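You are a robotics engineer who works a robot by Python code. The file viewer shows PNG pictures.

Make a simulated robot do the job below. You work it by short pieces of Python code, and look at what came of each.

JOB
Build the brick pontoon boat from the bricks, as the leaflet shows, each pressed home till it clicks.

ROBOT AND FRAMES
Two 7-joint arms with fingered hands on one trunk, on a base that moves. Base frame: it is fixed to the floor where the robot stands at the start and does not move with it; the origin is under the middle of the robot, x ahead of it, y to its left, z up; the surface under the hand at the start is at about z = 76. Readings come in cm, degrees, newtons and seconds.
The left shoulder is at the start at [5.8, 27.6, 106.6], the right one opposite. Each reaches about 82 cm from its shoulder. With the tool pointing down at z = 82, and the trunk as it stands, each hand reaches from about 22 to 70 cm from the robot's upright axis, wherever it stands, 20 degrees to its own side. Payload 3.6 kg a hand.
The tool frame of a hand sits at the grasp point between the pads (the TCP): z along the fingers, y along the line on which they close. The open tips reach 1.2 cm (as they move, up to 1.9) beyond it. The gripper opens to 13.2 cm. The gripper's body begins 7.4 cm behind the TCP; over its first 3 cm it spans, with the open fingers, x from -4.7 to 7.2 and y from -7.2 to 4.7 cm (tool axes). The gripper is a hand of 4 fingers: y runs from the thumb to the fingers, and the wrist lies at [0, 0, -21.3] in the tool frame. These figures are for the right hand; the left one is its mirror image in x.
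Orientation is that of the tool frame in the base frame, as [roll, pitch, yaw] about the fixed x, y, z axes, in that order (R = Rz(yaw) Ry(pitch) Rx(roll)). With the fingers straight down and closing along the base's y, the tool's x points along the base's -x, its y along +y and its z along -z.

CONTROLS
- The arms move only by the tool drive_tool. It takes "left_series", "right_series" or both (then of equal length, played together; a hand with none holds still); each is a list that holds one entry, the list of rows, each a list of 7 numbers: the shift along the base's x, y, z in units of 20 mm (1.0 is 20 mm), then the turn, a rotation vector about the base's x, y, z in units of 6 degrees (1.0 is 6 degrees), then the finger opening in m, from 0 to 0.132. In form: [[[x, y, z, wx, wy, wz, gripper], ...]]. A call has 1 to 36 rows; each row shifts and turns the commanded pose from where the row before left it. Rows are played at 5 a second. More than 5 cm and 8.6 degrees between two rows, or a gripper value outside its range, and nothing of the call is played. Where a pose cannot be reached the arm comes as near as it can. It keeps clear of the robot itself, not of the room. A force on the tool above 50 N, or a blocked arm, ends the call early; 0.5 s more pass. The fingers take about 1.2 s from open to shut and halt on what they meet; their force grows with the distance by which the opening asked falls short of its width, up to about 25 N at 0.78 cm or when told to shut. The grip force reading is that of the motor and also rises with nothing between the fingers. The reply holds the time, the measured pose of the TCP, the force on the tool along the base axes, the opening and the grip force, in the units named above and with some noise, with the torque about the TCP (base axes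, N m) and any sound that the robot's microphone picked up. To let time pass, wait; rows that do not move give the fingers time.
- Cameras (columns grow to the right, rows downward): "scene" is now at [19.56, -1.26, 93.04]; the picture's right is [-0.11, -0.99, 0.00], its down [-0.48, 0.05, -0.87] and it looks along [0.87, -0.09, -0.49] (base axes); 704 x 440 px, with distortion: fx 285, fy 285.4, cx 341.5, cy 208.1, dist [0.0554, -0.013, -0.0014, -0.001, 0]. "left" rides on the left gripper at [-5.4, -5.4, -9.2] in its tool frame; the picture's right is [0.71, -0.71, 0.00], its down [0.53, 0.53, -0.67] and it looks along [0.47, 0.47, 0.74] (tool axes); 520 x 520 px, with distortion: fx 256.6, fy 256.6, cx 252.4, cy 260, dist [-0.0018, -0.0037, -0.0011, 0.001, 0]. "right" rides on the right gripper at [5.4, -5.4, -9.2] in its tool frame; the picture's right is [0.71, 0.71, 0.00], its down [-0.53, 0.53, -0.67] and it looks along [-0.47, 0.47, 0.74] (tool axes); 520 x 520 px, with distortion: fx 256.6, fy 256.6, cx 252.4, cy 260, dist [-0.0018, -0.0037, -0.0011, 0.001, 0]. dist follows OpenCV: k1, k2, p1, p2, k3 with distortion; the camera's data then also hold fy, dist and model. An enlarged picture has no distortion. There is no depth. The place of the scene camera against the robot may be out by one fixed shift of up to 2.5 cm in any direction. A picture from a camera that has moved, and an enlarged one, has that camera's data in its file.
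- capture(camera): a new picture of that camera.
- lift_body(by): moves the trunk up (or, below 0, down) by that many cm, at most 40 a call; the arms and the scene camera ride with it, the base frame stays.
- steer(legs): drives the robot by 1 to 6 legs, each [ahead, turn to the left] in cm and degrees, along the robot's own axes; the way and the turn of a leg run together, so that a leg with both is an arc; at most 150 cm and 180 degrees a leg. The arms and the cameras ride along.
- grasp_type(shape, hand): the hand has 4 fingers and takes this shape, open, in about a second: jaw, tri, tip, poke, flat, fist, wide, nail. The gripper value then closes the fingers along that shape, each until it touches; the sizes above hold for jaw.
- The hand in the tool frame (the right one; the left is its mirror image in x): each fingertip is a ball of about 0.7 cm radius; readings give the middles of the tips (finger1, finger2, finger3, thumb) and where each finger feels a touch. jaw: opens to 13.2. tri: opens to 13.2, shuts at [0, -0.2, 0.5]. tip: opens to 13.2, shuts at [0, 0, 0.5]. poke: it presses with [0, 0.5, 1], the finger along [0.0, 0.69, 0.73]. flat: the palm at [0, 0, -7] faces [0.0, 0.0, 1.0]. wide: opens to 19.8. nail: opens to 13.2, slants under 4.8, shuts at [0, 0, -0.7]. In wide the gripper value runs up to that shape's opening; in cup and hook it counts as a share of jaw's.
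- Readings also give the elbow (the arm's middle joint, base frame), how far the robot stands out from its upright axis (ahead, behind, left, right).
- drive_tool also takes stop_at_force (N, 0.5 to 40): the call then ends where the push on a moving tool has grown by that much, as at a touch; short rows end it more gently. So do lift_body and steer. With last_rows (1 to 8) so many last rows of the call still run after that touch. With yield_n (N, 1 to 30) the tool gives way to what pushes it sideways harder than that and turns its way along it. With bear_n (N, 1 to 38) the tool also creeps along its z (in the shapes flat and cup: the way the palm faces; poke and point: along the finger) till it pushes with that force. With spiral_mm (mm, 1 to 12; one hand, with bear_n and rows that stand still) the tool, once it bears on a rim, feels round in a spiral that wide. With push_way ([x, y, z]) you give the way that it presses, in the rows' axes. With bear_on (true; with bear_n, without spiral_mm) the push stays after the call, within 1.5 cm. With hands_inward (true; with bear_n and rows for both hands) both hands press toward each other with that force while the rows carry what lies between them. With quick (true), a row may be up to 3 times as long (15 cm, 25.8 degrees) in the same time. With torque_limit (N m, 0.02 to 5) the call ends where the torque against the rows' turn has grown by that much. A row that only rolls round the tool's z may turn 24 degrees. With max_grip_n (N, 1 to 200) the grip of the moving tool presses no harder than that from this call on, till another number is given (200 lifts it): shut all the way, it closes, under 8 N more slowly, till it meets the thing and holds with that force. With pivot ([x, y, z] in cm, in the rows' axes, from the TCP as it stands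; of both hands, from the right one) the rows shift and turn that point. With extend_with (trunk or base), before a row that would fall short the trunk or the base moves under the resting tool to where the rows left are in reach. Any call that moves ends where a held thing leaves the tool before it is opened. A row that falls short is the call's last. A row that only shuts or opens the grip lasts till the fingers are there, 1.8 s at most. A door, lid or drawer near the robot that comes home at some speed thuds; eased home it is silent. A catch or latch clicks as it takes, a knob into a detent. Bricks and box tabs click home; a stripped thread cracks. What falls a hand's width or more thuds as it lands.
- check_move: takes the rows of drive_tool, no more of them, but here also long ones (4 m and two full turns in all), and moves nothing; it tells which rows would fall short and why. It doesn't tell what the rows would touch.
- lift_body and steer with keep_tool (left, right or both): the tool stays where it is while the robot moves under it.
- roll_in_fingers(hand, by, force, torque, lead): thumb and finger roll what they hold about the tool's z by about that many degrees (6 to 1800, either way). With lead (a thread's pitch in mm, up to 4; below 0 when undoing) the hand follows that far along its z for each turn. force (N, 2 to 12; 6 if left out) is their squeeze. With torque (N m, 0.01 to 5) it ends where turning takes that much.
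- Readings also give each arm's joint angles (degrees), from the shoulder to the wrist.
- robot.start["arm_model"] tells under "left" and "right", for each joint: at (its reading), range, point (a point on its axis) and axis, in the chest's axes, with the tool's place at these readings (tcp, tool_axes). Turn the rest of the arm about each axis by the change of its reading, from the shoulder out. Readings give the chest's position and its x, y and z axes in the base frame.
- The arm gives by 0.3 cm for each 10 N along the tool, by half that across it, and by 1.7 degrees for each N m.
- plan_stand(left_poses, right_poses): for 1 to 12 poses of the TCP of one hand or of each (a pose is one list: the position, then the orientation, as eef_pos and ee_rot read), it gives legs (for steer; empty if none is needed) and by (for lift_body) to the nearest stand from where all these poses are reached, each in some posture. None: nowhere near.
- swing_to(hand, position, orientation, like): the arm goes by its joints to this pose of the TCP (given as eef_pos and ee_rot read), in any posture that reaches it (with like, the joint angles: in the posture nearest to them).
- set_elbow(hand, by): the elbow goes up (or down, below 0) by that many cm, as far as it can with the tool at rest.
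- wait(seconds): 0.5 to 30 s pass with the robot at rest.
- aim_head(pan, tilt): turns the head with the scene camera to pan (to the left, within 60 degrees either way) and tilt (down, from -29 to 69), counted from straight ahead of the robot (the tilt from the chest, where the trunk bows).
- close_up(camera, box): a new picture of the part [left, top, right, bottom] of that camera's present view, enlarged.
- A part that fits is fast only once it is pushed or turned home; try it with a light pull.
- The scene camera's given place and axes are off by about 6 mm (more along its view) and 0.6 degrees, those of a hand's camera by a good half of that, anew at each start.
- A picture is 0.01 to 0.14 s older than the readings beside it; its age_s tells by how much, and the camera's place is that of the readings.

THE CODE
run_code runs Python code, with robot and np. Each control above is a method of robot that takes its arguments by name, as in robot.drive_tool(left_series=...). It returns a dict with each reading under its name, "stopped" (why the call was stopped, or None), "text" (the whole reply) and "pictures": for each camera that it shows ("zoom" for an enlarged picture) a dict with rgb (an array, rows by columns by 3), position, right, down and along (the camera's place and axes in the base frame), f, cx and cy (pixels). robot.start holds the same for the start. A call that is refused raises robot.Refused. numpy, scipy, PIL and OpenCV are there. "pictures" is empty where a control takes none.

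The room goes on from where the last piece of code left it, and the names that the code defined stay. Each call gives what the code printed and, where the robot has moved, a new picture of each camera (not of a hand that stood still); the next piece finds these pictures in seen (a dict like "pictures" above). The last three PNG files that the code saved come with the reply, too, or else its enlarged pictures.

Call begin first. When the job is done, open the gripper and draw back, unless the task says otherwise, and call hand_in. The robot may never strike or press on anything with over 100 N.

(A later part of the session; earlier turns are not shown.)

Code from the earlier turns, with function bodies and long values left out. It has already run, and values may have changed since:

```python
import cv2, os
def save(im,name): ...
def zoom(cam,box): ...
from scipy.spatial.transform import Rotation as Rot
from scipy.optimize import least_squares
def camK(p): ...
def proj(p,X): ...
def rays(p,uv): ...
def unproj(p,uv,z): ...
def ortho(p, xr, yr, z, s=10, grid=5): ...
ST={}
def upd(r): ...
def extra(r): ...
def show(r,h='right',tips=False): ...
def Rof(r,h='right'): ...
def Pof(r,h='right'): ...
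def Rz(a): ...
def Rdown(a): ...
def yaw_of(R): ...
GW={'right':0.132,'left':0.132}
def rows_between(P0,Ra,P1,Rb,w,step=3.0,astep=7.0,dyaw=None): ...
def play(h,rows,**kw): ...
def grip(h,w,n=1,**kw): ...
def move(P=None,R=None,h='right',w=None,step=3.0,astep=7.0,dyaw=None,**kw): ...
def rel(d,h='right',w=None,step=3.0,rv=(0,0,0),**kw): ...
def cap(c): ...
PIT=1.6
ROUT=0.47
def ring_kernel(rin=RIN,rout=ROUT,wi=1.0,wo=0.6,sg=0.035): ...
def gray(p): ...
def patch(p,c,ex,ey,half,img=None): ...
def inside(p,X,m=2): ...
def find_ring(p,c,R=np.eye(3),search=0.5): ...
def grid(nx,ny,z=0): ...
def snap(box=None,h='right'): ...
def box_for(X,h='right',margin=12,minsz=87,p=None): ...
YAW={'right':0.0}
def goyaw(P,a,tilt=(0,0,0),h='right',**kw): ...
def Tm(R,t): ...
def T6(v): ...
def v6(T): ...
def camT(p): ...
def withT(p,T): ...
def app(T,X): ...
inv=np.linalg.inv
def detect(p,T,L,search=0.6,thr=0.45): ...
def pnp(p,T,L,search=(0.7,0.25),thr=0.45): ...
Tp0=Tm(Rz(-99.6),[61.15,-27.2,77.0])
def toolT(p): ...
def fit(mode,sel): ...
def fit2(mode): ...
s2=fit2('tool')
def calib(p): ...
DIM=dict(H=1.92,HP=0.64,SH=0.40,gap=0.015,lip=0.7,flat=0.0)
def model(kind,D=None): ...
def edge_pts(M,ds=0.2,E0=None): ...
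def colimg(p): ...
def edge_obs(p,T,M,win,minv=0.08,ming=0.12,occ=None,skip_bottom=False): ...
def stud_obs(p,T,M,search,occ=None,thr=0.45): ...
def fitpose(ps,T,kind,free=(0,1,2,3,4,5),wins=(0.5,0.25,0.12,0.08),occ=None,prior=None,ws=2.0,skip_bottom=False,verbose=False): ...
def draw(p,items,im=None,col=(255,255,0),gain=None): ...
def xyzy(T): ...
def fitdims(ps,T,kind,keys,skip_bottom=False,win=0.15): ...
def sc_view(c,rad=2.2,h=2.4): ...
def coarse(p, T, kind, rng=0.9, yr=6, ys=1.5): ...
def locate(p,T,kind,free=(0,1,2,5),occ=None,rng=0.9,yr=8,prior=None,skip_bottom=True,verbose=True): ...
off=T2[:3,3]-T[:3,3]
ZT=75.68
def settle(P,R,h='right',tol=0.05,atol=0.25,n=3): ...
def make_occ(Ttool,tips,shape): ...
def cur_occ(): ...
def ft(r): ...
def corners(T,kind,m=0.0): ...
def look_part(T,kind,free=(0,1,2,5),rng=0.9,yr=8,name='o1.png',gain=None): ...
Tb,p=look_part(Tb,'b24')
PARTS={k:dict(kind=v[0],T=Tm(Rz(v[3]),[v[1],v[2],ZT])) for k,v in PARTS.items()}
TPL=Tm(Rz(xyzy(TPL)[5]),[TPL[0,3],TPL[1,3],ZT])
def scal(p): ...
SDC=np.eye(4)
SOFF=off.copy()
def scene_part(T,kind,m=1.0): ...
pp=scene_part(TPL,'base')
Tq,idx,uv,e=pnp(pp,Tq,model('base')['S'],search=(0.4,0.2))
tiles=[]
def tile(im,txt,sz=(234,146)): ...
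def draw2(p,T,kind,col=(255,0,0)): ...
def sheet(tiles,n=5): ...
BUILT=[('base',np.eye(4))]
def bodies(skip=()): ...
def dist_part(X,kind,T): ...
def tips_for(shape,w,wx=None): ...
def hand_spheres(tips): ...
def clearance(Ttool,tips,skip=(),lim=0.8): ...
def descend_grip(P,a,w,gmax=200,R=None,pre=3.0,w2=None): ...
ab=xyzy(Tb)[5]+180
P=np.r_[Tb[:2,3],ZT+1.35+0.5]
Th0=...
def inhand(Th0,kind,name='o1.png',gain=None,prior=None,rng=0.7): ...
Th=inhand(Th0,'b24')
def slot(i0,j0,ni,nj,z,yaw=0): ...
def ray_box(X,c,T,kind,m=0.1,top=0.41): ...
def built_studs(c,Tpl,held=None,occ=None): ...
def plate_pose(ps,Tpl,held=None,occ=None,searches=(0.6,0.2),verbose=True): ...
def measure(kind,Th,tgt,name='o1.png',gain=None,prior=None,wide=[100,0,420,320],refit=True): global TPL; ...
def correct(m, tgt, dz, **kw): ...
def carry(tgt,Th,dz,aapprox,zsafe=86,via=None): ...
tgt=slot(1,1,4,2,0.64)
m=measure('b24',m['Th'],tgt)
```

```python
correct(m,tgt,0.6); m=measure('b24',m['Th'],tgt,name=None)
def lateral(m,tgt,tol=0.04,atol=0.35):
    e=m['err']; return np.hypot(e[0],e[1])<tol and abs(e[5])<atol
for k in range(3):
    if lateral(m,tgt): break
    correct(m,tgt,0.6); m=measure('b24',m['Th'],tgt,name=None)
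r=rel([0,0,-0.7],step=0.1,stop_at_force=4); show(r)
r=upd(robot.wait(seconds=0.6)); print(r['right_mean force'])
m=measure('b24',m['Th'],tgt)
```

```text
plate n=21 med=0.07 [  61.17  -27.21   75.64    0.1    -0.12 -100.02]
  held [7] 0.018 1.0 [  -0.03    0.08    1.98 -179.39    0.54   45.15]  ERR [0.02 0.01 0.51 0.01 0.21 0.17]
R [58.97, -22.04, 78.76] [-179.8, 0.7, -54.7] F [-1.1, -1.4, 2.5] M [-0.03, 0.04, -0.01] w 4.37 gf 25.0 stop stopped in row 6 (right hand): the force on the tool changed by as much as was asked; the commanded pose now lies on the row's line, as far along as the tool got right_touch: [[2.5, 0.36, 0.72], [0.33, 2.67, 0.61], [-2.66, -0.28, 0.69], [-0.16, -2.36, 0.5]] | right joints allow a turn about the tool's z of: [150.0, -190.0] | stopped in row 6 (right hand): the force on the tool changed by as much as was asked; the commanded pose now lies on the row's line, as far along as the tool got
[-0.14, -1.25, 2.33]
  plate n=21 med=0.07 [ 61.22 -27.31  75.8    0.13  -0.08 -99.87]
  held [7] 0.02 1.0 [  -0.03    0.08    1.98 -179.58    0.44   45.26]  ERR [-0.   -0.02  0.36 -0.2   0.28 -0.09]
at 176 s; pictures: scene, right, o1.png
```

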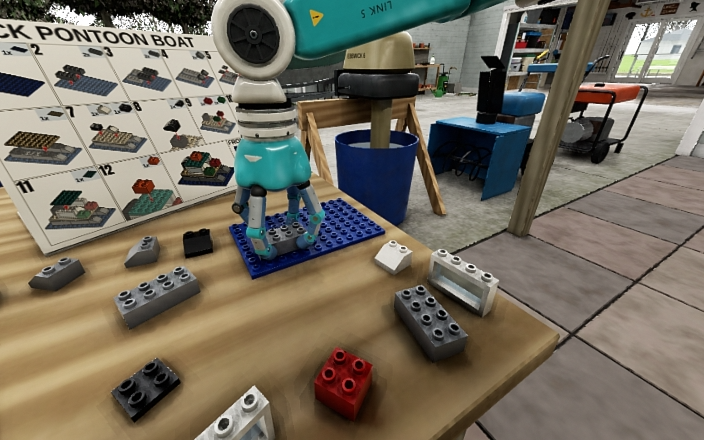

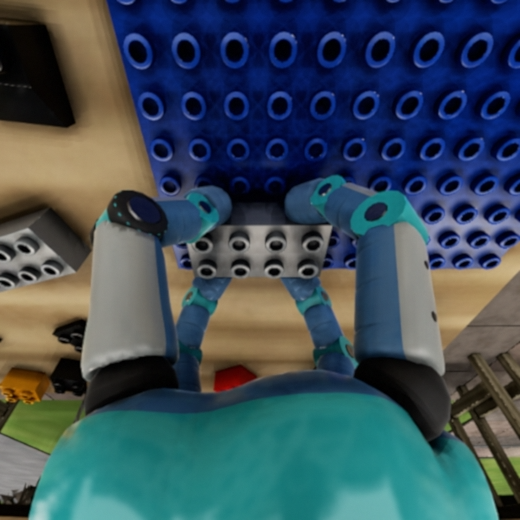

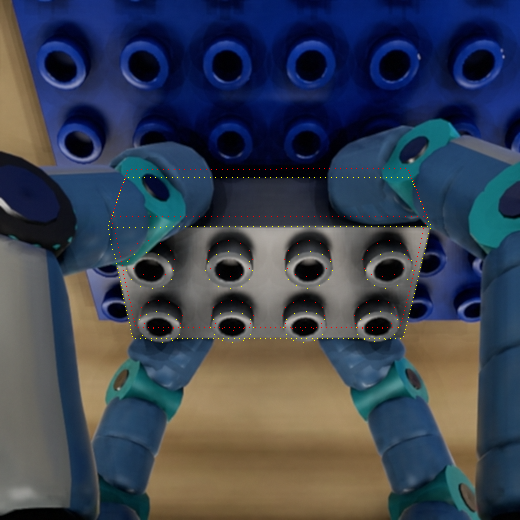

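```python
def brief(r):
    ex=[l for l in extra(r).split(' | ') if not l.startswith(('right_touch','right joints','left joints','left_mean','right_mean'))]
    print('  z',r['right_eef_pos'],'F',r.get('right_mean force',r['right_contact_force']),'M',r['right_moment'],'w',r['right_grip_width'],' | '.join(ex))
    return 'click' in r['text'].lower()
for k in range(8):
    r=play('right',[[0,0,-0.15/2,0,0,0,0]]+[[0,0,0,0,0,0,0]]*3); c=brief(r)
    m=measure('b24',m['Th'],tgt)
    if c or r['stopped'] or r['right_mean force'][2]>30: break
```

```text
z [58.98, -22.03, 78.75] F [-1.76, -1.25, 4.74] M [-0.01, 0.02, -0.01] w 4.35 
  plate n=21 med=0.05 [ 61.23 -27.31  75.79   0.16  -0.08 -99.87]
  held [7] 0.023 1.0 [  -0.03    0.09    1.98 -179.55    0.47   45.26]  ERR [-0.   -0.02  0.35 -0.21  0.24 -0.09]
  z [58.98, -22.02, 78.75] F [-1.96, -1.34, 6.69] M [-0.02, 0.05, -0.04] w 4.35 
  plate n=21 med=0.05 [ 61.24 -27.31  75.8    0.15  -0.05 -99.88]
  held [7] 0.021 1.0 [  -0.03    0.09    1.98 -179.51    0.53   45.24]  ERR [-0.   -0.02  0.35 -0.15  0.15 -0.06]
  z [58.99, -22.01, 78.73] F [-2.96, -2.1, 10.38] M [-0.03, 0.07, -0.01] w 4.35 
  plate n=21 med=0.05 [ 61.23 -27.3   75.79   0.11  -0.03 -99.89]
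  held [7] 0.017 1.0 [  -0.03    0.09    1.97 -179.5     0.55   45.21]  ERR [-0.   -0.01  0.34 -0.1   0.12 -0.02]
  z [58.99, -22.0, 78.71] F [-1.92, -3.55, 12.15] M [-0.11, 0.05, 0.02] w 4.37 
  plate n=21 med=0.07 [ 61.24 -27.29  75.78   0.15   0.01 -99.88]
  held [7] 0.02 1.0 [  -0.02    0.08    1.96 -179.38    0.54   45.23]  ERR [-0.   -0.01  0.33  0.11  0.08 -0.05]
  z [59.03, -22.04, 78.47] F [-2.45, -2.12, 15.9] M [-0.09, 0.07, -0.05] w 4.35 
  plate n=21 med=0.08 [ 61.29 -27.33  75.57   0.17  -0.03 -99.93]
  held [7] 0.02 1.0 [  -0.02    0.08    1.96 -179.48    0.56   45.28]  ERR [-0.01 -0.01  0.31  0.06  0.18 -0.05]
  z [59.04, -22.04, 78.45] F [-2.79, -2.33, 17.44] M [-0.06, 0.1, 0.0] w 4.43 
  plate n=20 med=0.07 [ 61.29 -27.33  75.57   0.18  -0.04 -99.93]
  held [7] 0.022 0.99 [  -0.03    0.09    1.95 -179.19    0.46   45.3 ]  ERR [-0.   -0.02  0.3   0.35  0.28 -0.07]
  z [59.04, -22.03, 78.42] F [-1.9, -3.19, 19.14] M [-0.07, 0.04, 0.01] w 4.44 
  plate n=21 med=0.09 [ 61.3  -27.32  75.57   0.17  -0.05 -99.92]
  held [7] 0.028 1.0 [  -0.02    0.08    1.94 -178.94    0.41   45.32]  ERR [-0.01 -0.01  0.29  0.75  0.34 -0.1 ]
  z [58.99, -21.89, 78.3] F [-1.54, -0.63, 18.77] M [-0.05, 0.11, -0.03] w 4.44 
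  plate n=21 med=0.07 [ 61.24 -27.18  75.68   0.02  -0.02 -99.96]
  held [7] 0.03 0.98 [  -0.02    0.08    1.94 -179.03    0.61   45.21]  ERR [-0.   -0.01  0.04  0.73  0.19  0.04]
at 189 s; pictures: scene, right, o1.png
```

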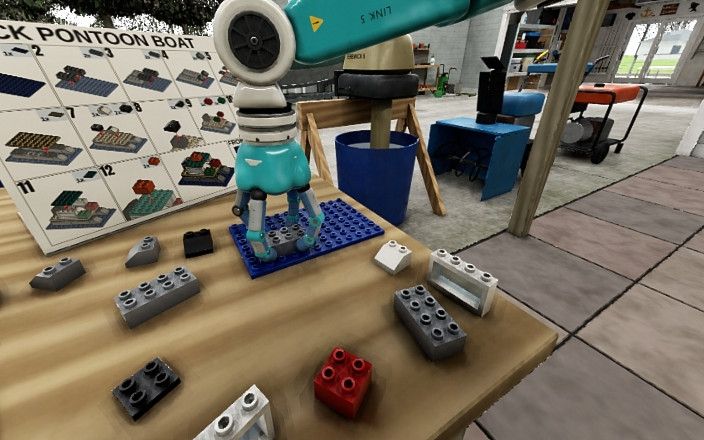

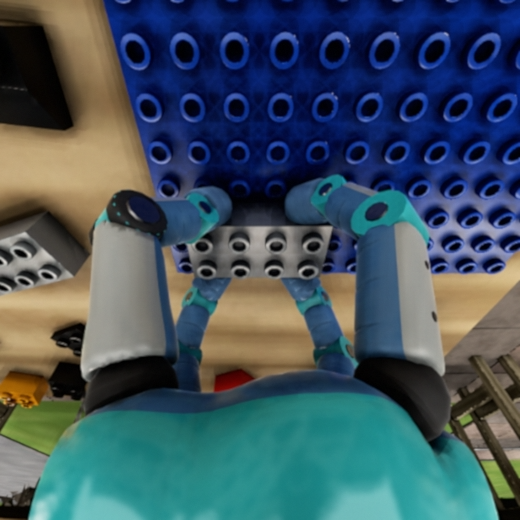

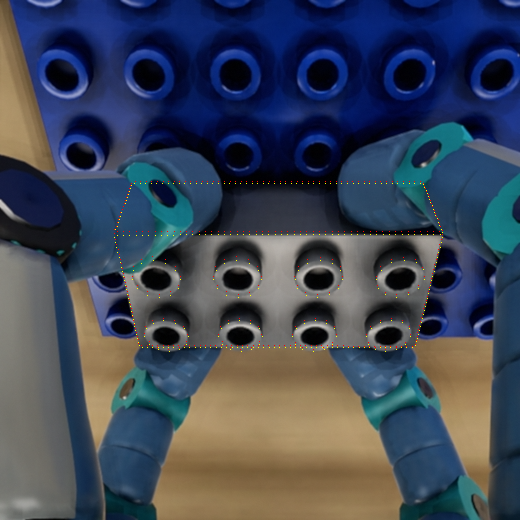

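```python
print(extra(ST['last']))
SOUNDS=[]
def upd(r):
    ST.update({k:v for k,v in r.items() if k not in('pictures',)}); ST['last']=r
    for l in r['text'].split('\n'):
        ll=l.lower()
        if any(s in ll for s in('click','sound','heard','thud','crack','microphone')): SOUNDS.append((r['time_s'],l)); print('  ** SOUND',r['time_s'],l)
    return r
for k in range(4):
    r=play('right',[[0,0,-0.15/2,0,0,0,0]]+[[0,0,0,0,0,0,0]]*3); c=brief(r)
    m=measure('b24',m['Th'],tgt)
    if SOUNDS or r['stopped'] or r['right_mean force'][2]>30: break
```

```text
left_mean force: [-0.22, -0.18, -0.04] | right_mean force: [-1.46, -1.11, 18.89] | right_touch: [[2.53, 0.25, 0.82], [0.33, 2.56, 0.64], [-2.64, -0.31, 0.67], [-0.13, -2.3, 0.39]]
  z [58.99, -21.89, 78.3] F [-2.05, -1.33, 21.11] M [-0.1, 0.14, 0.02] w 4.44 
  plate n=21 med=0.08 [ 61.24 -27.19  75.69  -0.11  -0.13 -99.95]
  held [7] 0.033 0.96 [  -0.02    0.09    1.94 -179.02    0.66   45.2 ]  ERR [-0.   -0.01  0.03  0.73  0.1   0.05]
  ** SOUND 191.6 heard: click
  z [59.0, -21.88, 78.27] F [-2.09, -1.25, 22.62] M [-0.12, 0.14, 0.04] w 4.42 heard: click
  plate n=21 med=0.07 [ 61.24 -27.18  75.69  -0.06  -0.15 -99.95]
  held [7] 0.035 0.96 [  -0.03    0.09    1.92 -179.4     0.76   45.26]  ERR [-0.   -0.02  0.02  0.37 -0.05 -0.  ]
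at 192 s; pictures: scene, o1.png
```

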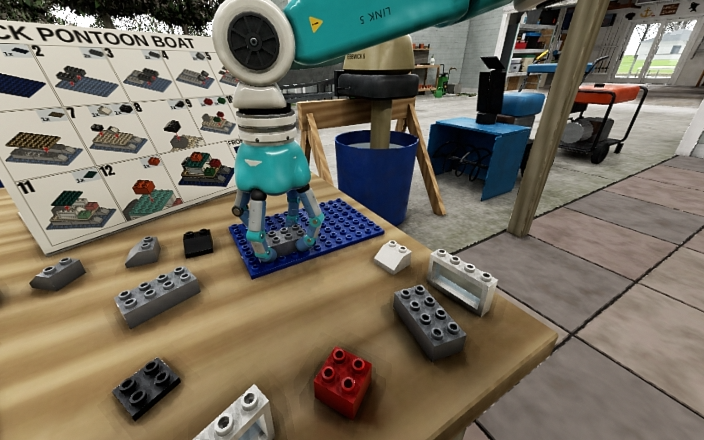

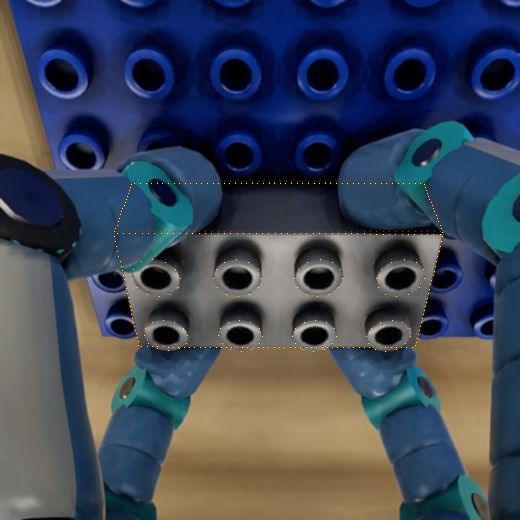

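```python
def mforce():
    r=play('right',[[0,0,0,0,0,0,GW['right']]]*4); return np.array(r['right_mean force'])
def unload(target=1.5):
    F=mforce()
    for k in range(8):
        if F[2]<target+1.2: break
        d=np.array([F[0]/70,F[1]/70,min(0.5,(F[2]-target)/30)])
        r=play('right',[list(d/2)+[0,0,0,GW['right']]]+[[0,0,0,0,0,0,GW['right']]]*3); F=np.array(r['right_mean force'])
    print('  unloaded',F); return F
def release(w,up=5):
    unload(); r=grip('right',w,n=3); ft(r)
    r=rel([0,0,1.5],step=0.5,stop_at_force=5)
    if r['stopped']: show(r); return r
    return rel([0,0,up-1.5],step=1.5)
def verify(kind,tgt,name='o1.png',gain=None):
    global TPL
    occ=cur_occ(); pw=calib(snap([100,0,420,320]))
    Tpl,n,me=plate_pose([pw],TPL,(kind,TPL@tgt),occ)
    pz=zoom('right',box_for(corners(Tpl@tgt,kind,1.0))); gray(pz); pz=withT(pz,camT(pw))
    T,info=fitpose([pz],Tpl@tgt,kind,wins=(0.2,0.12,0.08),occ=occ,skip_bottom=True)
    print('  verify',info['ns'],info['inl'],v6(inv(Tpl@tgt)@T).round(2))
    TPL=Tm(Rz(xyzy(Tpl)[5]),[Tpl[0,3],Tpl[1,3],ZT])
    if name: save(draw(pz,[(Tpl@tgt,kind)],gain=gain),name)
release(0.06,up=4)
verify('b24',tgt)
BUILT.append(('b24',tgt)); PARTS['g1']['used']=True
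# next: g2
Tb=PARTS['g2']['T']; ab=xyzy(Tb)[5]+180
for da in(45,-45): print(da,clearance(Tm(Rdown(ab+da),np.r_[Tb[:2,3],ZT+1.9]),tips_for('jaw',6.6)))
r=goyaw([Tb[0,3],Tb[1,3],82.7],ab+45,w=0.075); show(r)
Tb,p=look_part(Tb,'b24',name='o2.png')
```

```text
unloaded [0.63 0.53 1.97]
[[3.71, 0.05, 0.42], [-0.04, 3.74, 0.52], [-3.76, 0.0, 0.47], [-0.02, -3.69, 0.5]] 6.04 0.1 [[3.67, -0.03, 1.34], [0.03, 3.87, 1.32], None, None]
  plate n=29 med=0.04 [  61.2   -27.21   75.74    0.06    0.18 -100.11]
  verify [6] 0.98 [ 0.    0.02  0.01  0.89 -0.05 -0.04]
45 {'g2': 0.5, 'table': 0.65}
-45 {'g2': 0.5, 'table': 0.65}
R [59.69, -8.47, 82.61] [179.8, -0.1, -36.7] F [0.8, 0.4, 0.8] M [0.01, -0.06, 0.04] w 7.41 gf 0.1 stop None right joints allow a turn about the tool's z of: [150.0, -190.0]
b24 {'ne': [93], 'ns': [8], 'med': 0.033, 'inl': 0.99}
[ 59.51  -8.38  75.76   0.     0.   -82.59]
at 204 s; pictures: scene, right, o1.png, o2.png
```

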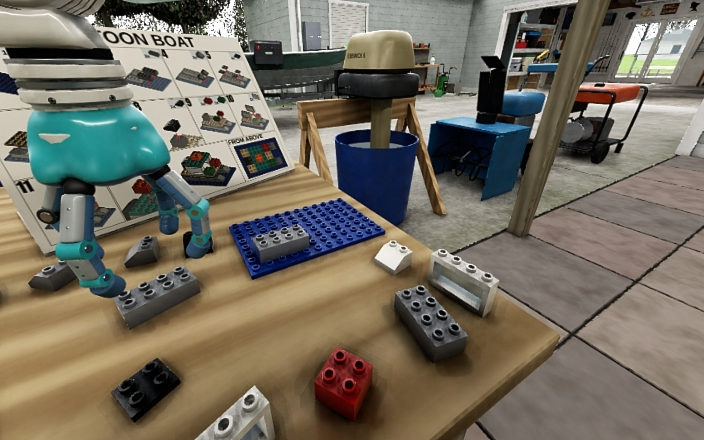

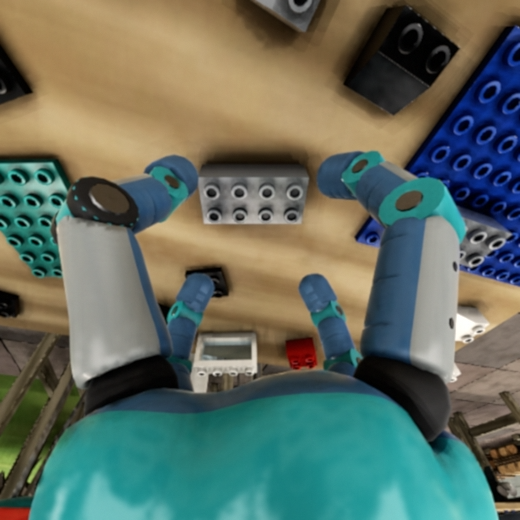

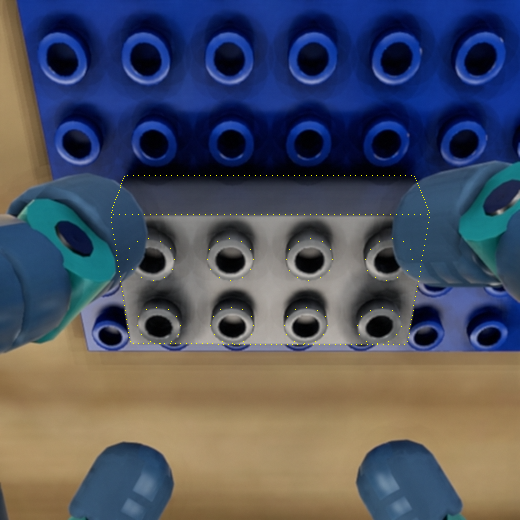

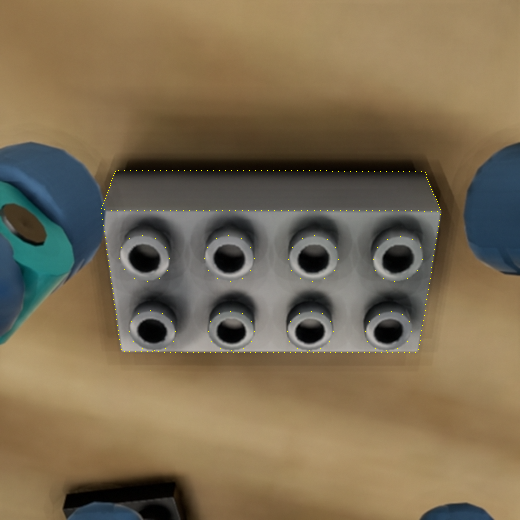

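```python
def pick(name,Tb,a,hc,w,kind=None,gmax=200,lift=3,wclose=0.0,dxy=(0,0),gain=None,img='o1.png',prior=None):
    kind=kind or PARTS[name]['kind']; P=app(Tb,[dxy[0],dxy[1],0]); P[2]=Tb[2,3]*0.5+ZT*0.5+hc+0.5
    if not descend_grip(P,a,w): return None
    Th0=inv(Tm(Rof(ST),Pof(ST)))@Tb
    r=grip('right',wclose,max_grip_n=gmax); r=upd(robot.wait(seconds=1)); ft(r)
    r=rel([0,0,lift],step=1); ft(r); r=upd(robot.wait(seconds=1.5))
    PARTS[name]['used']=True
    return inhand(Th0,kind,name=img,gain=gain,prior=prior)
def align(kind,Th,tgt,gain=None,prior=None,dzs=(0.9,0.6),refit=True,name='o2.png'):
    global TPL
    m=measure(kind,Th,tgt,name=name,gain=gain,prior=prior,refit=refit)
    if np.hypot(*m['err'][:2])>0.6 or abs(m['err'][5])>4: print('LARGE ERROR'); return m,False
    for dz in dzs:
        r=correct(m,tgt,dz,stop_at_force=4)
        if r['stopped']: show(r); return m,False
        m=measure(kind,m['Th'],tgt,name=name,gain=gain,prior=prior,refit=refit)
    for k in range(4):
        if lateral(m,tgt): break
        correct(m,tgt,dzs[-1]); m=measure(kind,m['Th'],tgt,name=name,gain=gain,prior=prior,refit=refit)
    return m,lateral(m,tgt,0.07,0.8)
def press(kind,m,tgt,fmax=32,gain=None,prior=None,refit=True,step=0.2,name='o2.png',nmax=14):
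    n0=len(SOUNDS); w=GW['right']
    r=rel([0,0,-(m['err'][2]+0.1)],step=0.1,stop_at_force=4)
    m=measure(kind,m['Th'],tgt,name=name,gain=gain,prior=prior,refit=refit)
    if np.hypot(*m['err'][:2])>0.12: print('OFF at touch'); return m,False
    F=np.zeros(3)
    for k in range(nmax):
        if len(SOUNDS)>n0: break
        r=play('right',[[F[0]/150/2,F[1]/150/2,-step/2,0,0,0,w]]+[[0,0,0,0,0,0,w]]*3); F=np.array(r.get('right_mean force',r['right_contact_force']))
        print('  F',F,'z',r['right_eef_pos'][2],r['stopped'] or '')
        if r['stopped'] or F[2]>fmax: break
    m=measure(kind,m['Th'],tgt,name=name,gain=gain,prior=prior,refit=refit)
    return m,len(SOUNDS)>n0
ab=xyzy(Tb)[5]+180
Th=pick('g2',Tb,ab+45,1.35,0.066)
tgt=slot(1,5,4,2,0.64)
print(clearance(TPL@tgt@inv(Th),ST['right_fingertips']))
carry(tgt,Th,2.6,125,zsafe=84)
m,ok=align('b24',Th,tgt); print(ok)
```

```text
R [59.48, -8.54, 77.79] [-179.8, 0.1, -37.6] F [0.4, -0.1, 0.8] M [0.01, 0.04, -0.01] w 6.59 gf 0.1 stop None right joints allow a turn about the tool's z of: [180.0, -190.0]
[[2.7, -0.04, 0.37], [0.01, 2.81, 0.46], [-2.58, -0.04, 0.34], [0.05, -2.62, 0.38]] 4.42 24.5 [[2.55, 0.36, 0.63], [0.31, 2.54, 0.44], [-2.35, -0.32, 0.91], [-0.06, -2.48, 0.54]]
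[[2.7, -0.04, 0.37], [0.01, 2.81, 0.46], [-2.58, -0.04, 0.34], [0.05, -2.62, 0.38]] 4.42 25.0 [[2.53, 0.33, 0.55], [0.3, 2.56, 0.58], [-2.42, -0.28, 0.97], [-0.25, -2.51, 0.46]]
b24 {'ne': [45], 'ns': [7], 'med': 0.05, 'inl': 1.0}
in hand [  -0.08   -0.1     1.96 -178.76    0.27   47.2 ] change [ 0.02 -0.04  0.07  1.31 -0.08 -2.2 ]
{'B0base': 0.37}
yaw 127.08270869641314
R [65.09, -23.25, 80.91] [179.4, 1.2, -52.9] F [-0.5, -1.0, -0.6] M [-0.02, 0.02, 0.01] w 4.41 gf 24.7 stop None right_touch: [[2.52, 0.32, 0.65], [0.33, 2.53, 0.65], [-2.38, -0.23, 0.98], [-0.23, -2.54, 0.47]] | right joints allow a turn about the tool's z of: [160.0, -180.0]
  plate n=9 med=0.10 [  61.21  -27.22   75.76   -0.11    0.   -100.12]
  held [7] 0.033 0.99 [  -0.07   -0.1     1.95 -178.57    0.63   47.11]  ERR [ 0.09 -0.1   2.58  0.19 -0.33  0.13]
  plate n=4 med=0.01 [  61.24  -27.2    75.67   -0.38   -0.01 -100.12]
  held [6] 0.017 1.0 [  -0.05   -0.13    1.93 -178.28    0.57   47.16]  ERR [-0.06 -0.01  1.01  0.31 -0.12 -0.21]
  plate n=2 med=0.00 [ 61.29 -27.22  75.74   0.01   0.01 -99.99]
  held [7] 0.025 0.99 [  -0.05   -0.13    1.92 -178.42    0.62   47.11]  ERR [-0.    0.01  0.63 -0.21 -0.2  -0.29]
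True
at 222 s; pictures: scene, right, o1.png, o2.png
```

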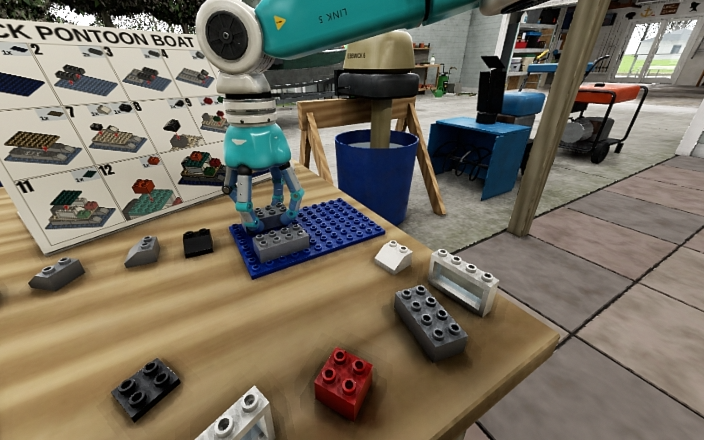

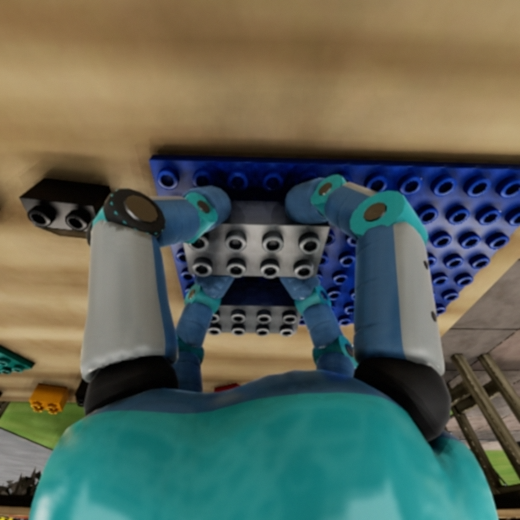

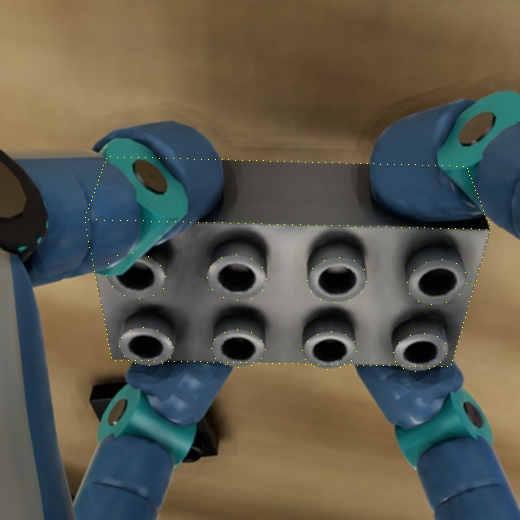

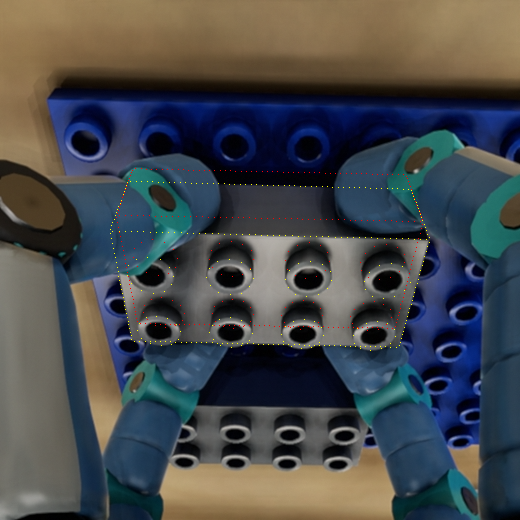

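```python
def built_studs(c,Tpl,held=None,occ=None):
    out=[]
    for n,(k,T) in enumerate(BUILT):
        S=app(T,model(k)['S']); ok=np.ones(len(S),bool); cl=app(inv(Tpl),c)
        for m,(k2,T2) in enumerate(BUILT):
            if m!=n:
                ok&=~ray_box(S+[0,0,0.01],cl,T2,k2,0.3,0.0)
                if T2[2,3]+model(k2)['h']>T[2,3]+model(k)['h']+0.1: ok&=~ray_box(S+[0,0,0.01],cl,T2,k2,-0.1,0.41)
        if held is not None: ok&=~ray_box(S,cl,inv(Tpl)@held[1],held[0],0.3,0.0)&~ray_box(S,cl,inv(Tpl)@held[1],held[0],-0.1,0.41)
        if occ is not None: ok&=~occ(app(Tpl,S),c,0.25)
        out.append(S[ok])
    return np.concatenate(out)
def plate_views(p0,Tpl,held,occ,sz=210,nmax=4):
    L=built_studs(np.array(p0['position']),Tpl,held,occ); uv=proj(p0,app(Tpl,L))
    ok=(uv[:,0]>10)&(uv[:,0]<510)&(uv[:,1]>10)&(uv[:,1]<365); L=L[ok]; uv=uv[ok]; out=[]
    while len(L) and len(out)<nmax:
        best=None
        for l in np.linspace(0,520-sz,11):
            for t in np.linspace(0,380-sz,7):
                ins=(uv[:,0]>l+12)&(uv[:,0]<l+sz-12)&(uv[:,1]>t+12)&(uv[:,1]<t+sz-12)
                if best is None or ins.sum()>best[0].sum(): best=(ins,l,t)
        ins,l,t=best
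        if ins.sum()<1: break
        p=zoom('right',[l,t,int(l)+sz,int(t)+sz]); gray(p); out.append((withT(p,camT(p0)),L[ins])); L=L[~ins]; uv=uv[~ins]
    return out
def plate_pose(p0,Tpl,held=None,occ=None,searches=(0.55,0.2),verbose=True):
    V=plate_views(p0,Tpl,held,occ); T0=Tpl.copy(); T=T0; v=np.zeros(6)
    for s in searches:
        ob=[detect(p,T,L,s,0.45) for p,L in V]
        f=lambda v:np.concatenate([((proj(p,app(T0@T6(v),L[i]))-u)*500/p['f']).ravel() for (p,L),(i,u) in zip(V,ob) if len(i)]+[v/[3,3,1,1,1,10]*0.2])
        sol=least_squares(f,v,loss='cauchy',f_scale=0.4 if s<0.3 else 1.5); v=sol.x; T=T0@T6(v)
    e=np.abs(sol.fun[:-6]); n=sum(len(i) for i,u in ob)
    if verbose: print('  plate n=%d/%d med=%.2f'%(n,sum(len(L) for p,L in V),np.median(e)),xyzy(T),end='')
    return T,n,np.median(e)
def measure(kind,Th,tgt,name='o1.png',gain=None,prior=None,refit=True):
    occ=cur_occ(); pw=snap(); Tt=toolT(pw); pw=calib(pw)
    pz=zoom('right',box_for(corners(Tt@Th,kind,1.0),p=pw)); gray(pz); pz=withT(pz,camT(pw))
    if refit:
        T,info=fitpose([pz],Tt@Th,kind,wins=(0.2,0.12,0.08),occ=occ,prior=prior); Th=inv(Tt)@T
    else: T=Tt@Th; info=dict(ns=0,med=0,inl=0)
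    Tpl,n,me=plate_pose(pw,TPL,(kind,T),occ)
    err=v6(inv(Tpl@tgt)@T)
    print('\n    held',info['ns'],info['inl'],xyzy(Th),' ERR',err.round(2))
    if name:
        a=draw(pz,[(T,kind)],gain=gain); a=draw(pz,[(Tpl@tgt,kind)],im=a,col=(255,0,0))
        save(a,name)
    return dict(Th=Th,Tpl=Tpl,err=err,Tt=Tt,T=T,pw=pw,pz=pz,n=n)
def verify(kind,tgt,name='o1.png',gain=None):
    global TPL
    occ=cur_occ(); pw=calib(snap())
    Tpl,n,me=plate_pose(pw,TPL,(kind,TPL@tgt),occ)
    pz=zoom('right',box_for(corners(Tpl@tgt,kind,1.0),p=pw)); gray(pz); pz=withT(pz,camT(pw))
    T,info=fitpose([pz],Tpl@tgt,kind,wins=(0.2,0.12,0.08),occ=occ,skip_bottom=True)
    print('\n    verify',info['ns'],info['inl'],v6(inv(Tpl@tgt)@T).round(2))
    if n>=10: TPL=Tm(Rz(xyzy(Tpl)[5]),[Tpl[0,3],Tpl[1,3],ZT])
    if name: save(draw(pz,[(Tpl@tgt,kind)],gain=gain),name)
m,ok=align('b24',m['Th'],tgt,dzs=(0.6,)); print(ok)
if ok and m['n']>=10: m,ok=press('b24',m,tgt); print(ok)
```

```text
plate n=13/13 med=0.09 [  61.28  -27.21   75.79   -0.22   -0.06 -100.13]
    held [7] 0.98 [  -0.05   -0.13    1.93 -178.44    0.65   47.11]  ERR [ 0.    0.01  0.6  -0.01 -0.16 -0.16]
  plate n=14/14 med=0.08 [  61.25  -27.27   75.74   -0.15   -0.03 -100.13]
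    held [7] 1.0 [  -0.05   -0.13    1.92 -178.4     0.58   47.1 ]  ERR [-0.07 -0.02  0.54 -0.47  0.14  0.36]
  plate n=16/16 med=0.12 [ 61.25 -27.15  75.66  -0.08  -0.05 -99.98]
    held [7] 1.0 [  -0.05   -0.13    1.93 -178.39    0.62   47.13]  ERR [ 0.1  -0.01  0.58 -0.09 -0.14 -0.22]
  plate n=16/17 med=0.10 [  61.16  -27.28   75.8    -0.24   -0.12 -100.11]
    held [7] 1.0 [  -0.05   -0.13    1.92 -178.45    0.62   47.1 ]  ERR [-0.06 -0.03  0.56  0.06  0.29 -0.18]
  plate n=16/16 med=0.09 [  61.25  -27.11   75.65   -0.12   -0.04 -100.12]
    held [7] 0.99 [  -0.05   -0.13    1.92 -178.4     0.64   47.1 ]  ERR [ 0.03  0.02  0.6   0.49 -0.01  0.32]
True
  plate n=16/19 med=0.09 [ 61.33 -27.13  75.74  -0.2   -0.05 -99.84]
    held [7] 1.0 [  -0.05   -0.13    1.92 -178.59    0.74   47.07]  ERR [-0.   -0.01  0.34  0.38 -0.09  0.08]
  F [-0.34 -1.81  5.37] z 78.61 
  F [-0.09 -1.36  7.67] z 78.6 
  F [-0.66 -1.89 11.1 ] z 78.58 
  F [-1.32 -2.07 14.41] z 78.54 
  F [-1.47 -2.3  16.21] z 78.53 
  F [-1.21 -1.6  19.39] z 78.49 
  ** SOUND 237.9 heard: click
  F [-0.46 -1.41 18.89] z 78.22 
  plate n=12/12 med=0.07 [ 61.44 -27.26  75.69  -0.17  -0.1  -99.85]
    held [7] 0.99 [  -0.05   -0.11    1.89 -178.52    0.99   47.14]  ERR [ 0.   -0.02  0.01  0.77 -0.07  0.02]
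True
at 238 s; pictures: scene, right, o2.png
```

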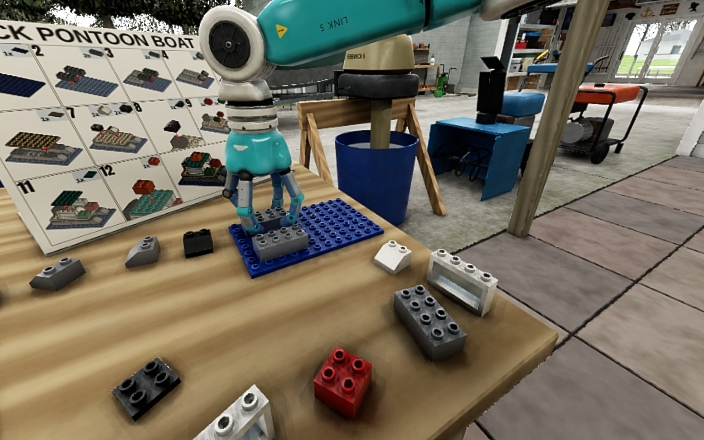

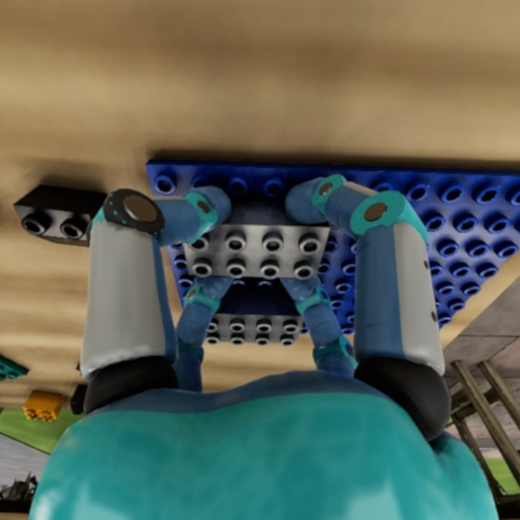

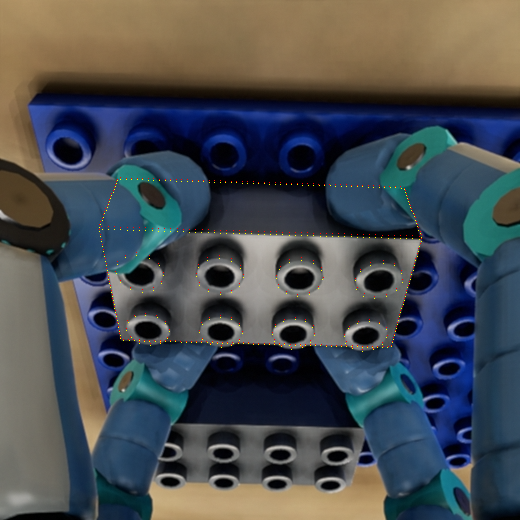

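```python
release(0.058,up=5)
verify('b24',tgt,name=None); BUILT.append(('b24',tgt))
Tb=PARTS['g3']['T']; ab=xyzy(Tb)[5]+180; print(ab)
for da in(45,-45,0):
    print(da,clearance(Tm(Rdown(ab+da),np.r_[Tb[:2,3],ZT+1.9]),tips_for('jaw',6.3 if da else 7.4)))
def chk(P,a,h='right'):
    cur=yaw_of(Rof(ST,h)); cur=cur+360*round((YAW.get(h,0)-cur)/360)
    rows=rows_between(Pof(ST,h),Rof(ST,h),P,Rdown(a),GW[h],step=10,astep=25,dyaw=a-cur)
    r=robot.check_move(**{h+'_series':[[[float(v) for v in x] for x in rows]]}); print(r['text'][:600])
chk([40,-26.5,77.5],ab-45)
```

```text
unloaded [ 1.19 -0.18  2.46]
[[3.69, 0.03, 0.49], [0.07, 3.62, 0.53], [-3.61, 0.04, 0.43], [-0.06, -3.71, 0.57]] 5.93 0.0 [[3.72, -0.14, 1.28], None, None, None]
  plate n=32/32 med=0.06 [ 61.27 -27.3   75.74  -0.07   0.01 -99.87]
    verify [5] 1.0 [ 0.01  0.   -0.02  0.93 -0.08 -0.05]
160.39
45 {'g3': 0.4, 'w2': -0.68, 'table': 0.65}
-45 {'g3': 0.4, 'w2': -0.68, 'table': 0.65}
0 {'g3': 0.47, 'w2': -1.1, 'table': 0.65}
every row is in reach
right fingertips at the last pose, as now bent (base frame): [[41.5, -29.8, 76.9], [36.7, -28.1, 77.0], [38.4, -23.3, 77.0], [43.2, -25.0, 76.9]]
at 247 s; pictures: scene, right, 457_zoom.png, 458_zoom.png, 459_zoom.png
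```

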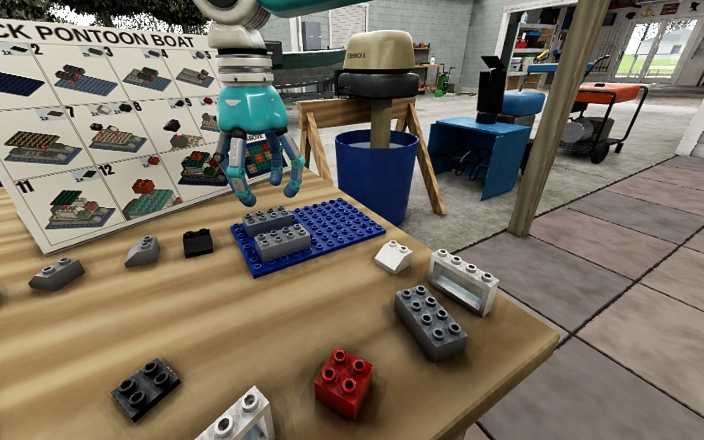

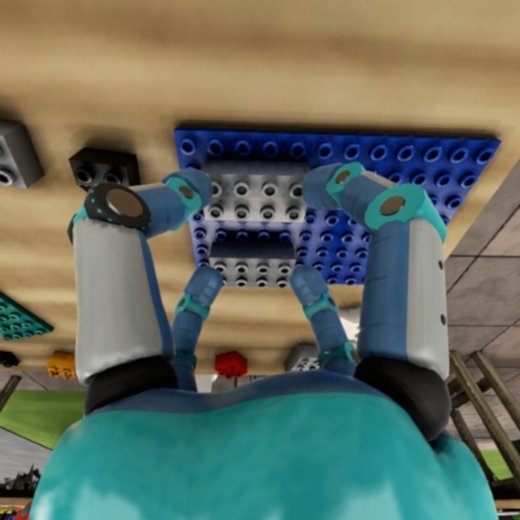

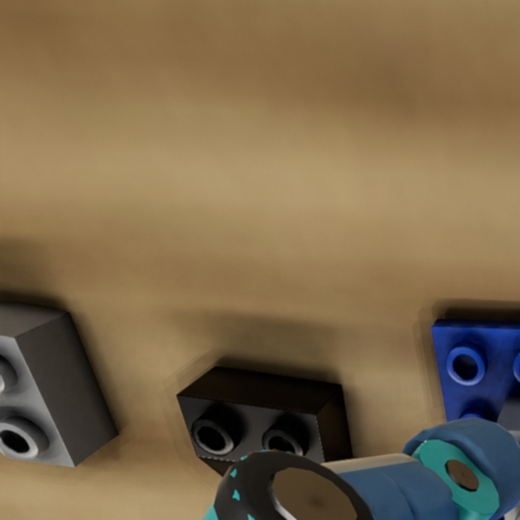

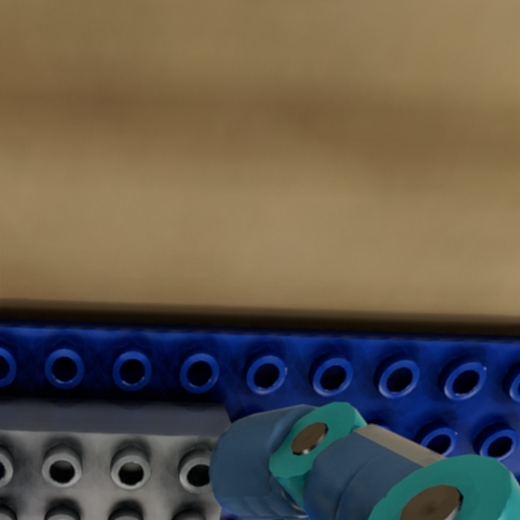

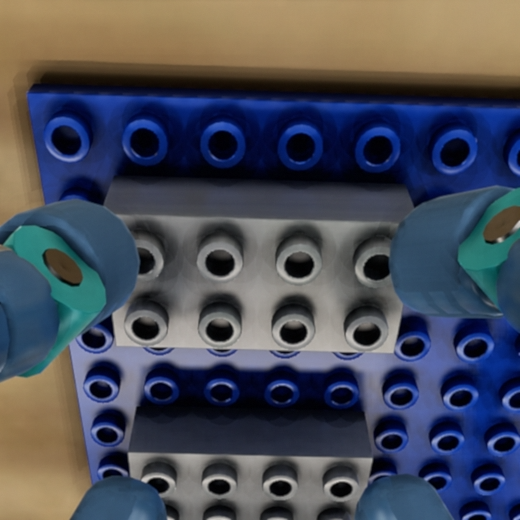

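```python
Tb=PARTS['w2']['T']; a=90+xyzy(Tb)[5]
print(clearance(Tm(Rdown(a),np.r_[Tb[:2,3],ZT+3.5+0.5]),tips_for('jaw',7.6)))
r=rel([0,0,3]); r=goyaw([Tb[0,3],Tb[1,3],85],a,w=0.08); show(r,tips=True)
Tb,p=look_part(Tb,'win',name='o1.png')
PARTS['g3']['T'],p=look_part(PARTS['g3']['T'],'b24',name='o2.png')
```

```text
{'g3': 0.42, 'w2': 0.57}
R [40.28, -32.52, 85.0] [180.0, 0.2, -91.7] F [0.2, 1.0, -0.5] M [-0.03, -0.03, -0.04] w 8.04 gf 0.1 stop None right joints allow a turn about the tool's z of: [100.0, -240.0]
   tips [[4.74, 0.01, 0.64], [-0.02, 4.62, 0.47], [-4.6, 0.03, 0.58], [0.02, -4.69, 0.53]] q [62.2, 90.5, -73.9, 143.5, -99.3, 72.7, 70.6]
win {'ne': [119], 'ns': [4], 'med': 0.044, 'inl': 0.98}
[ 40.31 -32.27  75.72   0.     0.    -3.25]
b24 {'ne': [100], 'ns': [8], 'med': 0.028, 'inl': 0.98}
[ 39.98 -26.33  75.72   0.     0.   -20.37]
at 251 s; pictures: scene, right, o1.png, o2.png
```

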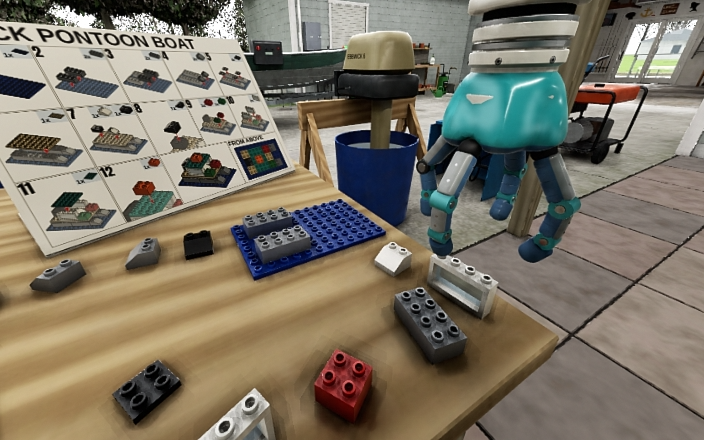

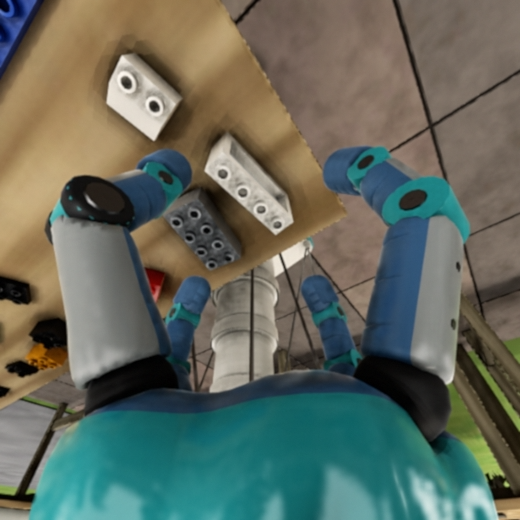

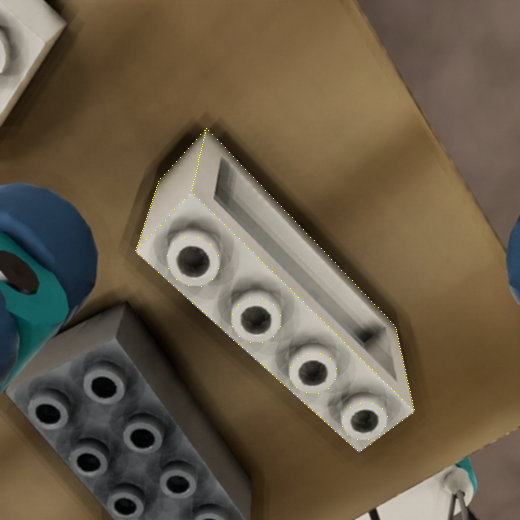

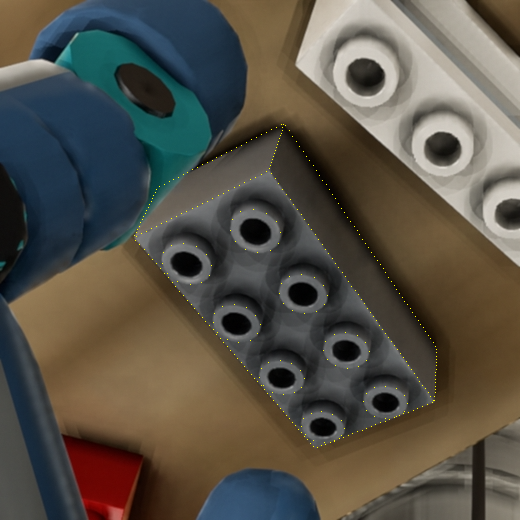

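```python
PARTS['w2']['T']=Tb; a=90+xyzy(Tb)[5]
chk([Tb[0,3],Tb[1,3],79.6],a)
Th=pick('w2',Tb,a,3.42,0.078,gmax=14,lift=4)
```

```text
every row is in reach
right fingertips at the last pose, as now bent (base frame): [[40.1, -36.8, 78.9], [35.8, -31.9, 79.0], [40.6, -27.6, 79.0], [45.1, -32.4, 79.0]]
R [40.26, -32.29, 79.6] [-180.0, 0.1, -93.1] F [-0.6, 0.3, 0.6] M [0.09, 0.02, 0.04] w 7.82 gf 0.3 stop None right_touch: [-, -, [-4.76, -0.03, 1.29], -] | right joints allow a turn about the tool's z of: [100.0, -250.0]
[[1.5, -0.03, 0.59], [0.01, 3.75, 0.63], [-1.29, -0.09, 0.6], [-0.01, -3.87, 0.63]] 4.51 0.2 None
[[0.94, 0.03, 0.4], [-0.08, 3.5, 0.52], [-0.73, 0.0, 0.41], [0.08, -3.67, 0.53]] 4.22 14.1 [[0.72, -0.01, -0.02], [-0.06, 3.14, 0.56], [-0.5, 0.0, 0.06], [-0.01, -3.26, 0.5]]
win {'ne': [45], 'ns': [4], 'med': 0.075, 'inl': 0.84}
in hand [  0.12   0.27   3.63 178.7   -2.44 -91.02] change [-0.31 -0.14  0.25 -1.22  2.43  1.19]
at 261 s; pictures: scene, right, o1.png
```

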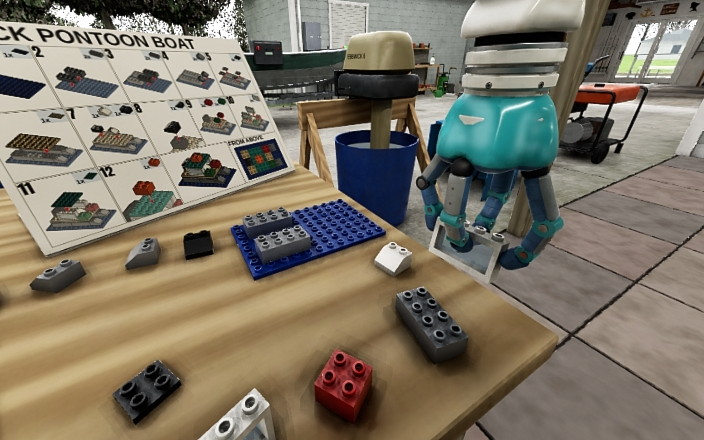

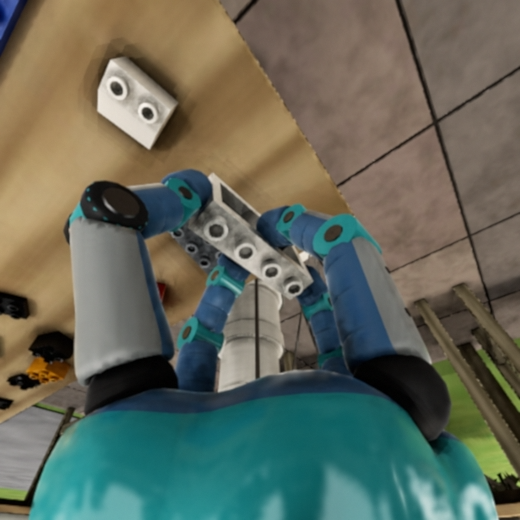

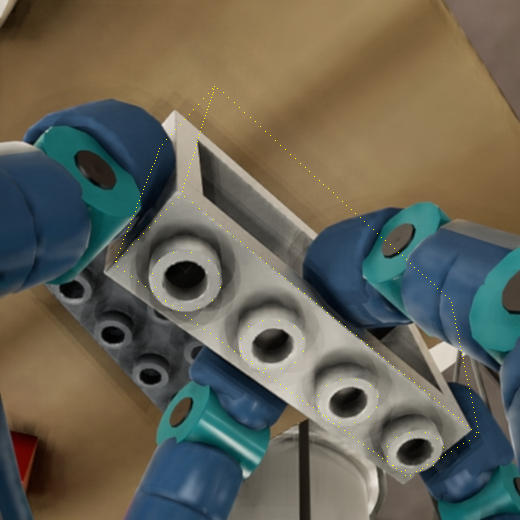

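```python
def score(p,T,kind,occ):
    M=model(kind); X=next(edge_pts(M)); ei,eu,en,ew=edge_obs(p,T,M,0.08,occ=occ)
    sc=np.linalg.norm(T[:3,3]-p['position'])/p['f']*100
    e=((proj(p,app(T,X[ei]))-eu)*en).sum(1)*sc
    si,su=stud_obs(p,T,M,0.2,occ); es=np.linalg.norm(proj(p,app(T,M['S'][si]))-su,axis=1)*sc if len(si) else np.zeros(0)
    return (np.exp(-(e/2.5)**2)*ew).sum()+6*np.exp(-(es/3)**2).sum()
def inhand2(Th0,kind,name='o1.png',gain=None,rx=(0,),ry=(0,),pivz=None,prior=None,dz=(0,)):
    Tt=Tm(Rof(ST),Pof(ST)); p=calib(snap(box_for(corners(Tt@Th0,kind,0.6)))); occ=cur_occ(); best=None
    h=model(kind)['h'] if pivz is None else pivz
    for a in rx:
        for b in ry:
          for z in dz:
            D=T6(np.array([0,0,h+z,0,0,0.]))@T6(np.array([0,0,0,a,b,0.]))@T6(np.array([0,0,-h,0,0,0.]))
            try: T,info=locate(p,toolT(p)@Th0@D,kind,free=range(6),occ=occ,skip_bottom=False,prior=prior,rng=0.6,verbose=False)
            except Exception as ex: continue
            s=score(p,T,kind,occ)
            if best is None or s>best[0]: best=(s,T,info)
    s,T,info=best; Th=inv(toolT(p))@T; print('in hand',round(s,1),info['ns'],info['inl'],xyzy(Th),'change',v6(inv(Th0)@Th).round(2))
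    if name: save(draw(p,[(T,kind)],gain=gain,col=(255,0,0)),name)
    return Th
Thn=Tm(Rot.from_euler('xyz',[180,0,-90],degrees=True).as_matrix(),[0,0,3.7])
Th=inhand2(Thn,'win',rx=(-16,-12,-8,-4,0,4,8,12,16))
ps=scene_part(Tm(Rof(ST),Pof(ST))@Th,'win',1.5); save(draw(ps,[(Tm(Rof(ST),Pof(ST))@Th,'win')],col=(255,0,0)),'o2.png')
```

```text
in hand 90.2 [4] 0.92 [  -0.64   -0.03    3.33 -169.33   -0.13  -89.74] change [ 0.03  0.64  0.37 10.67  0.1  -0.28]
at 262 s; pictures: scene, o1.png, o2.png
```

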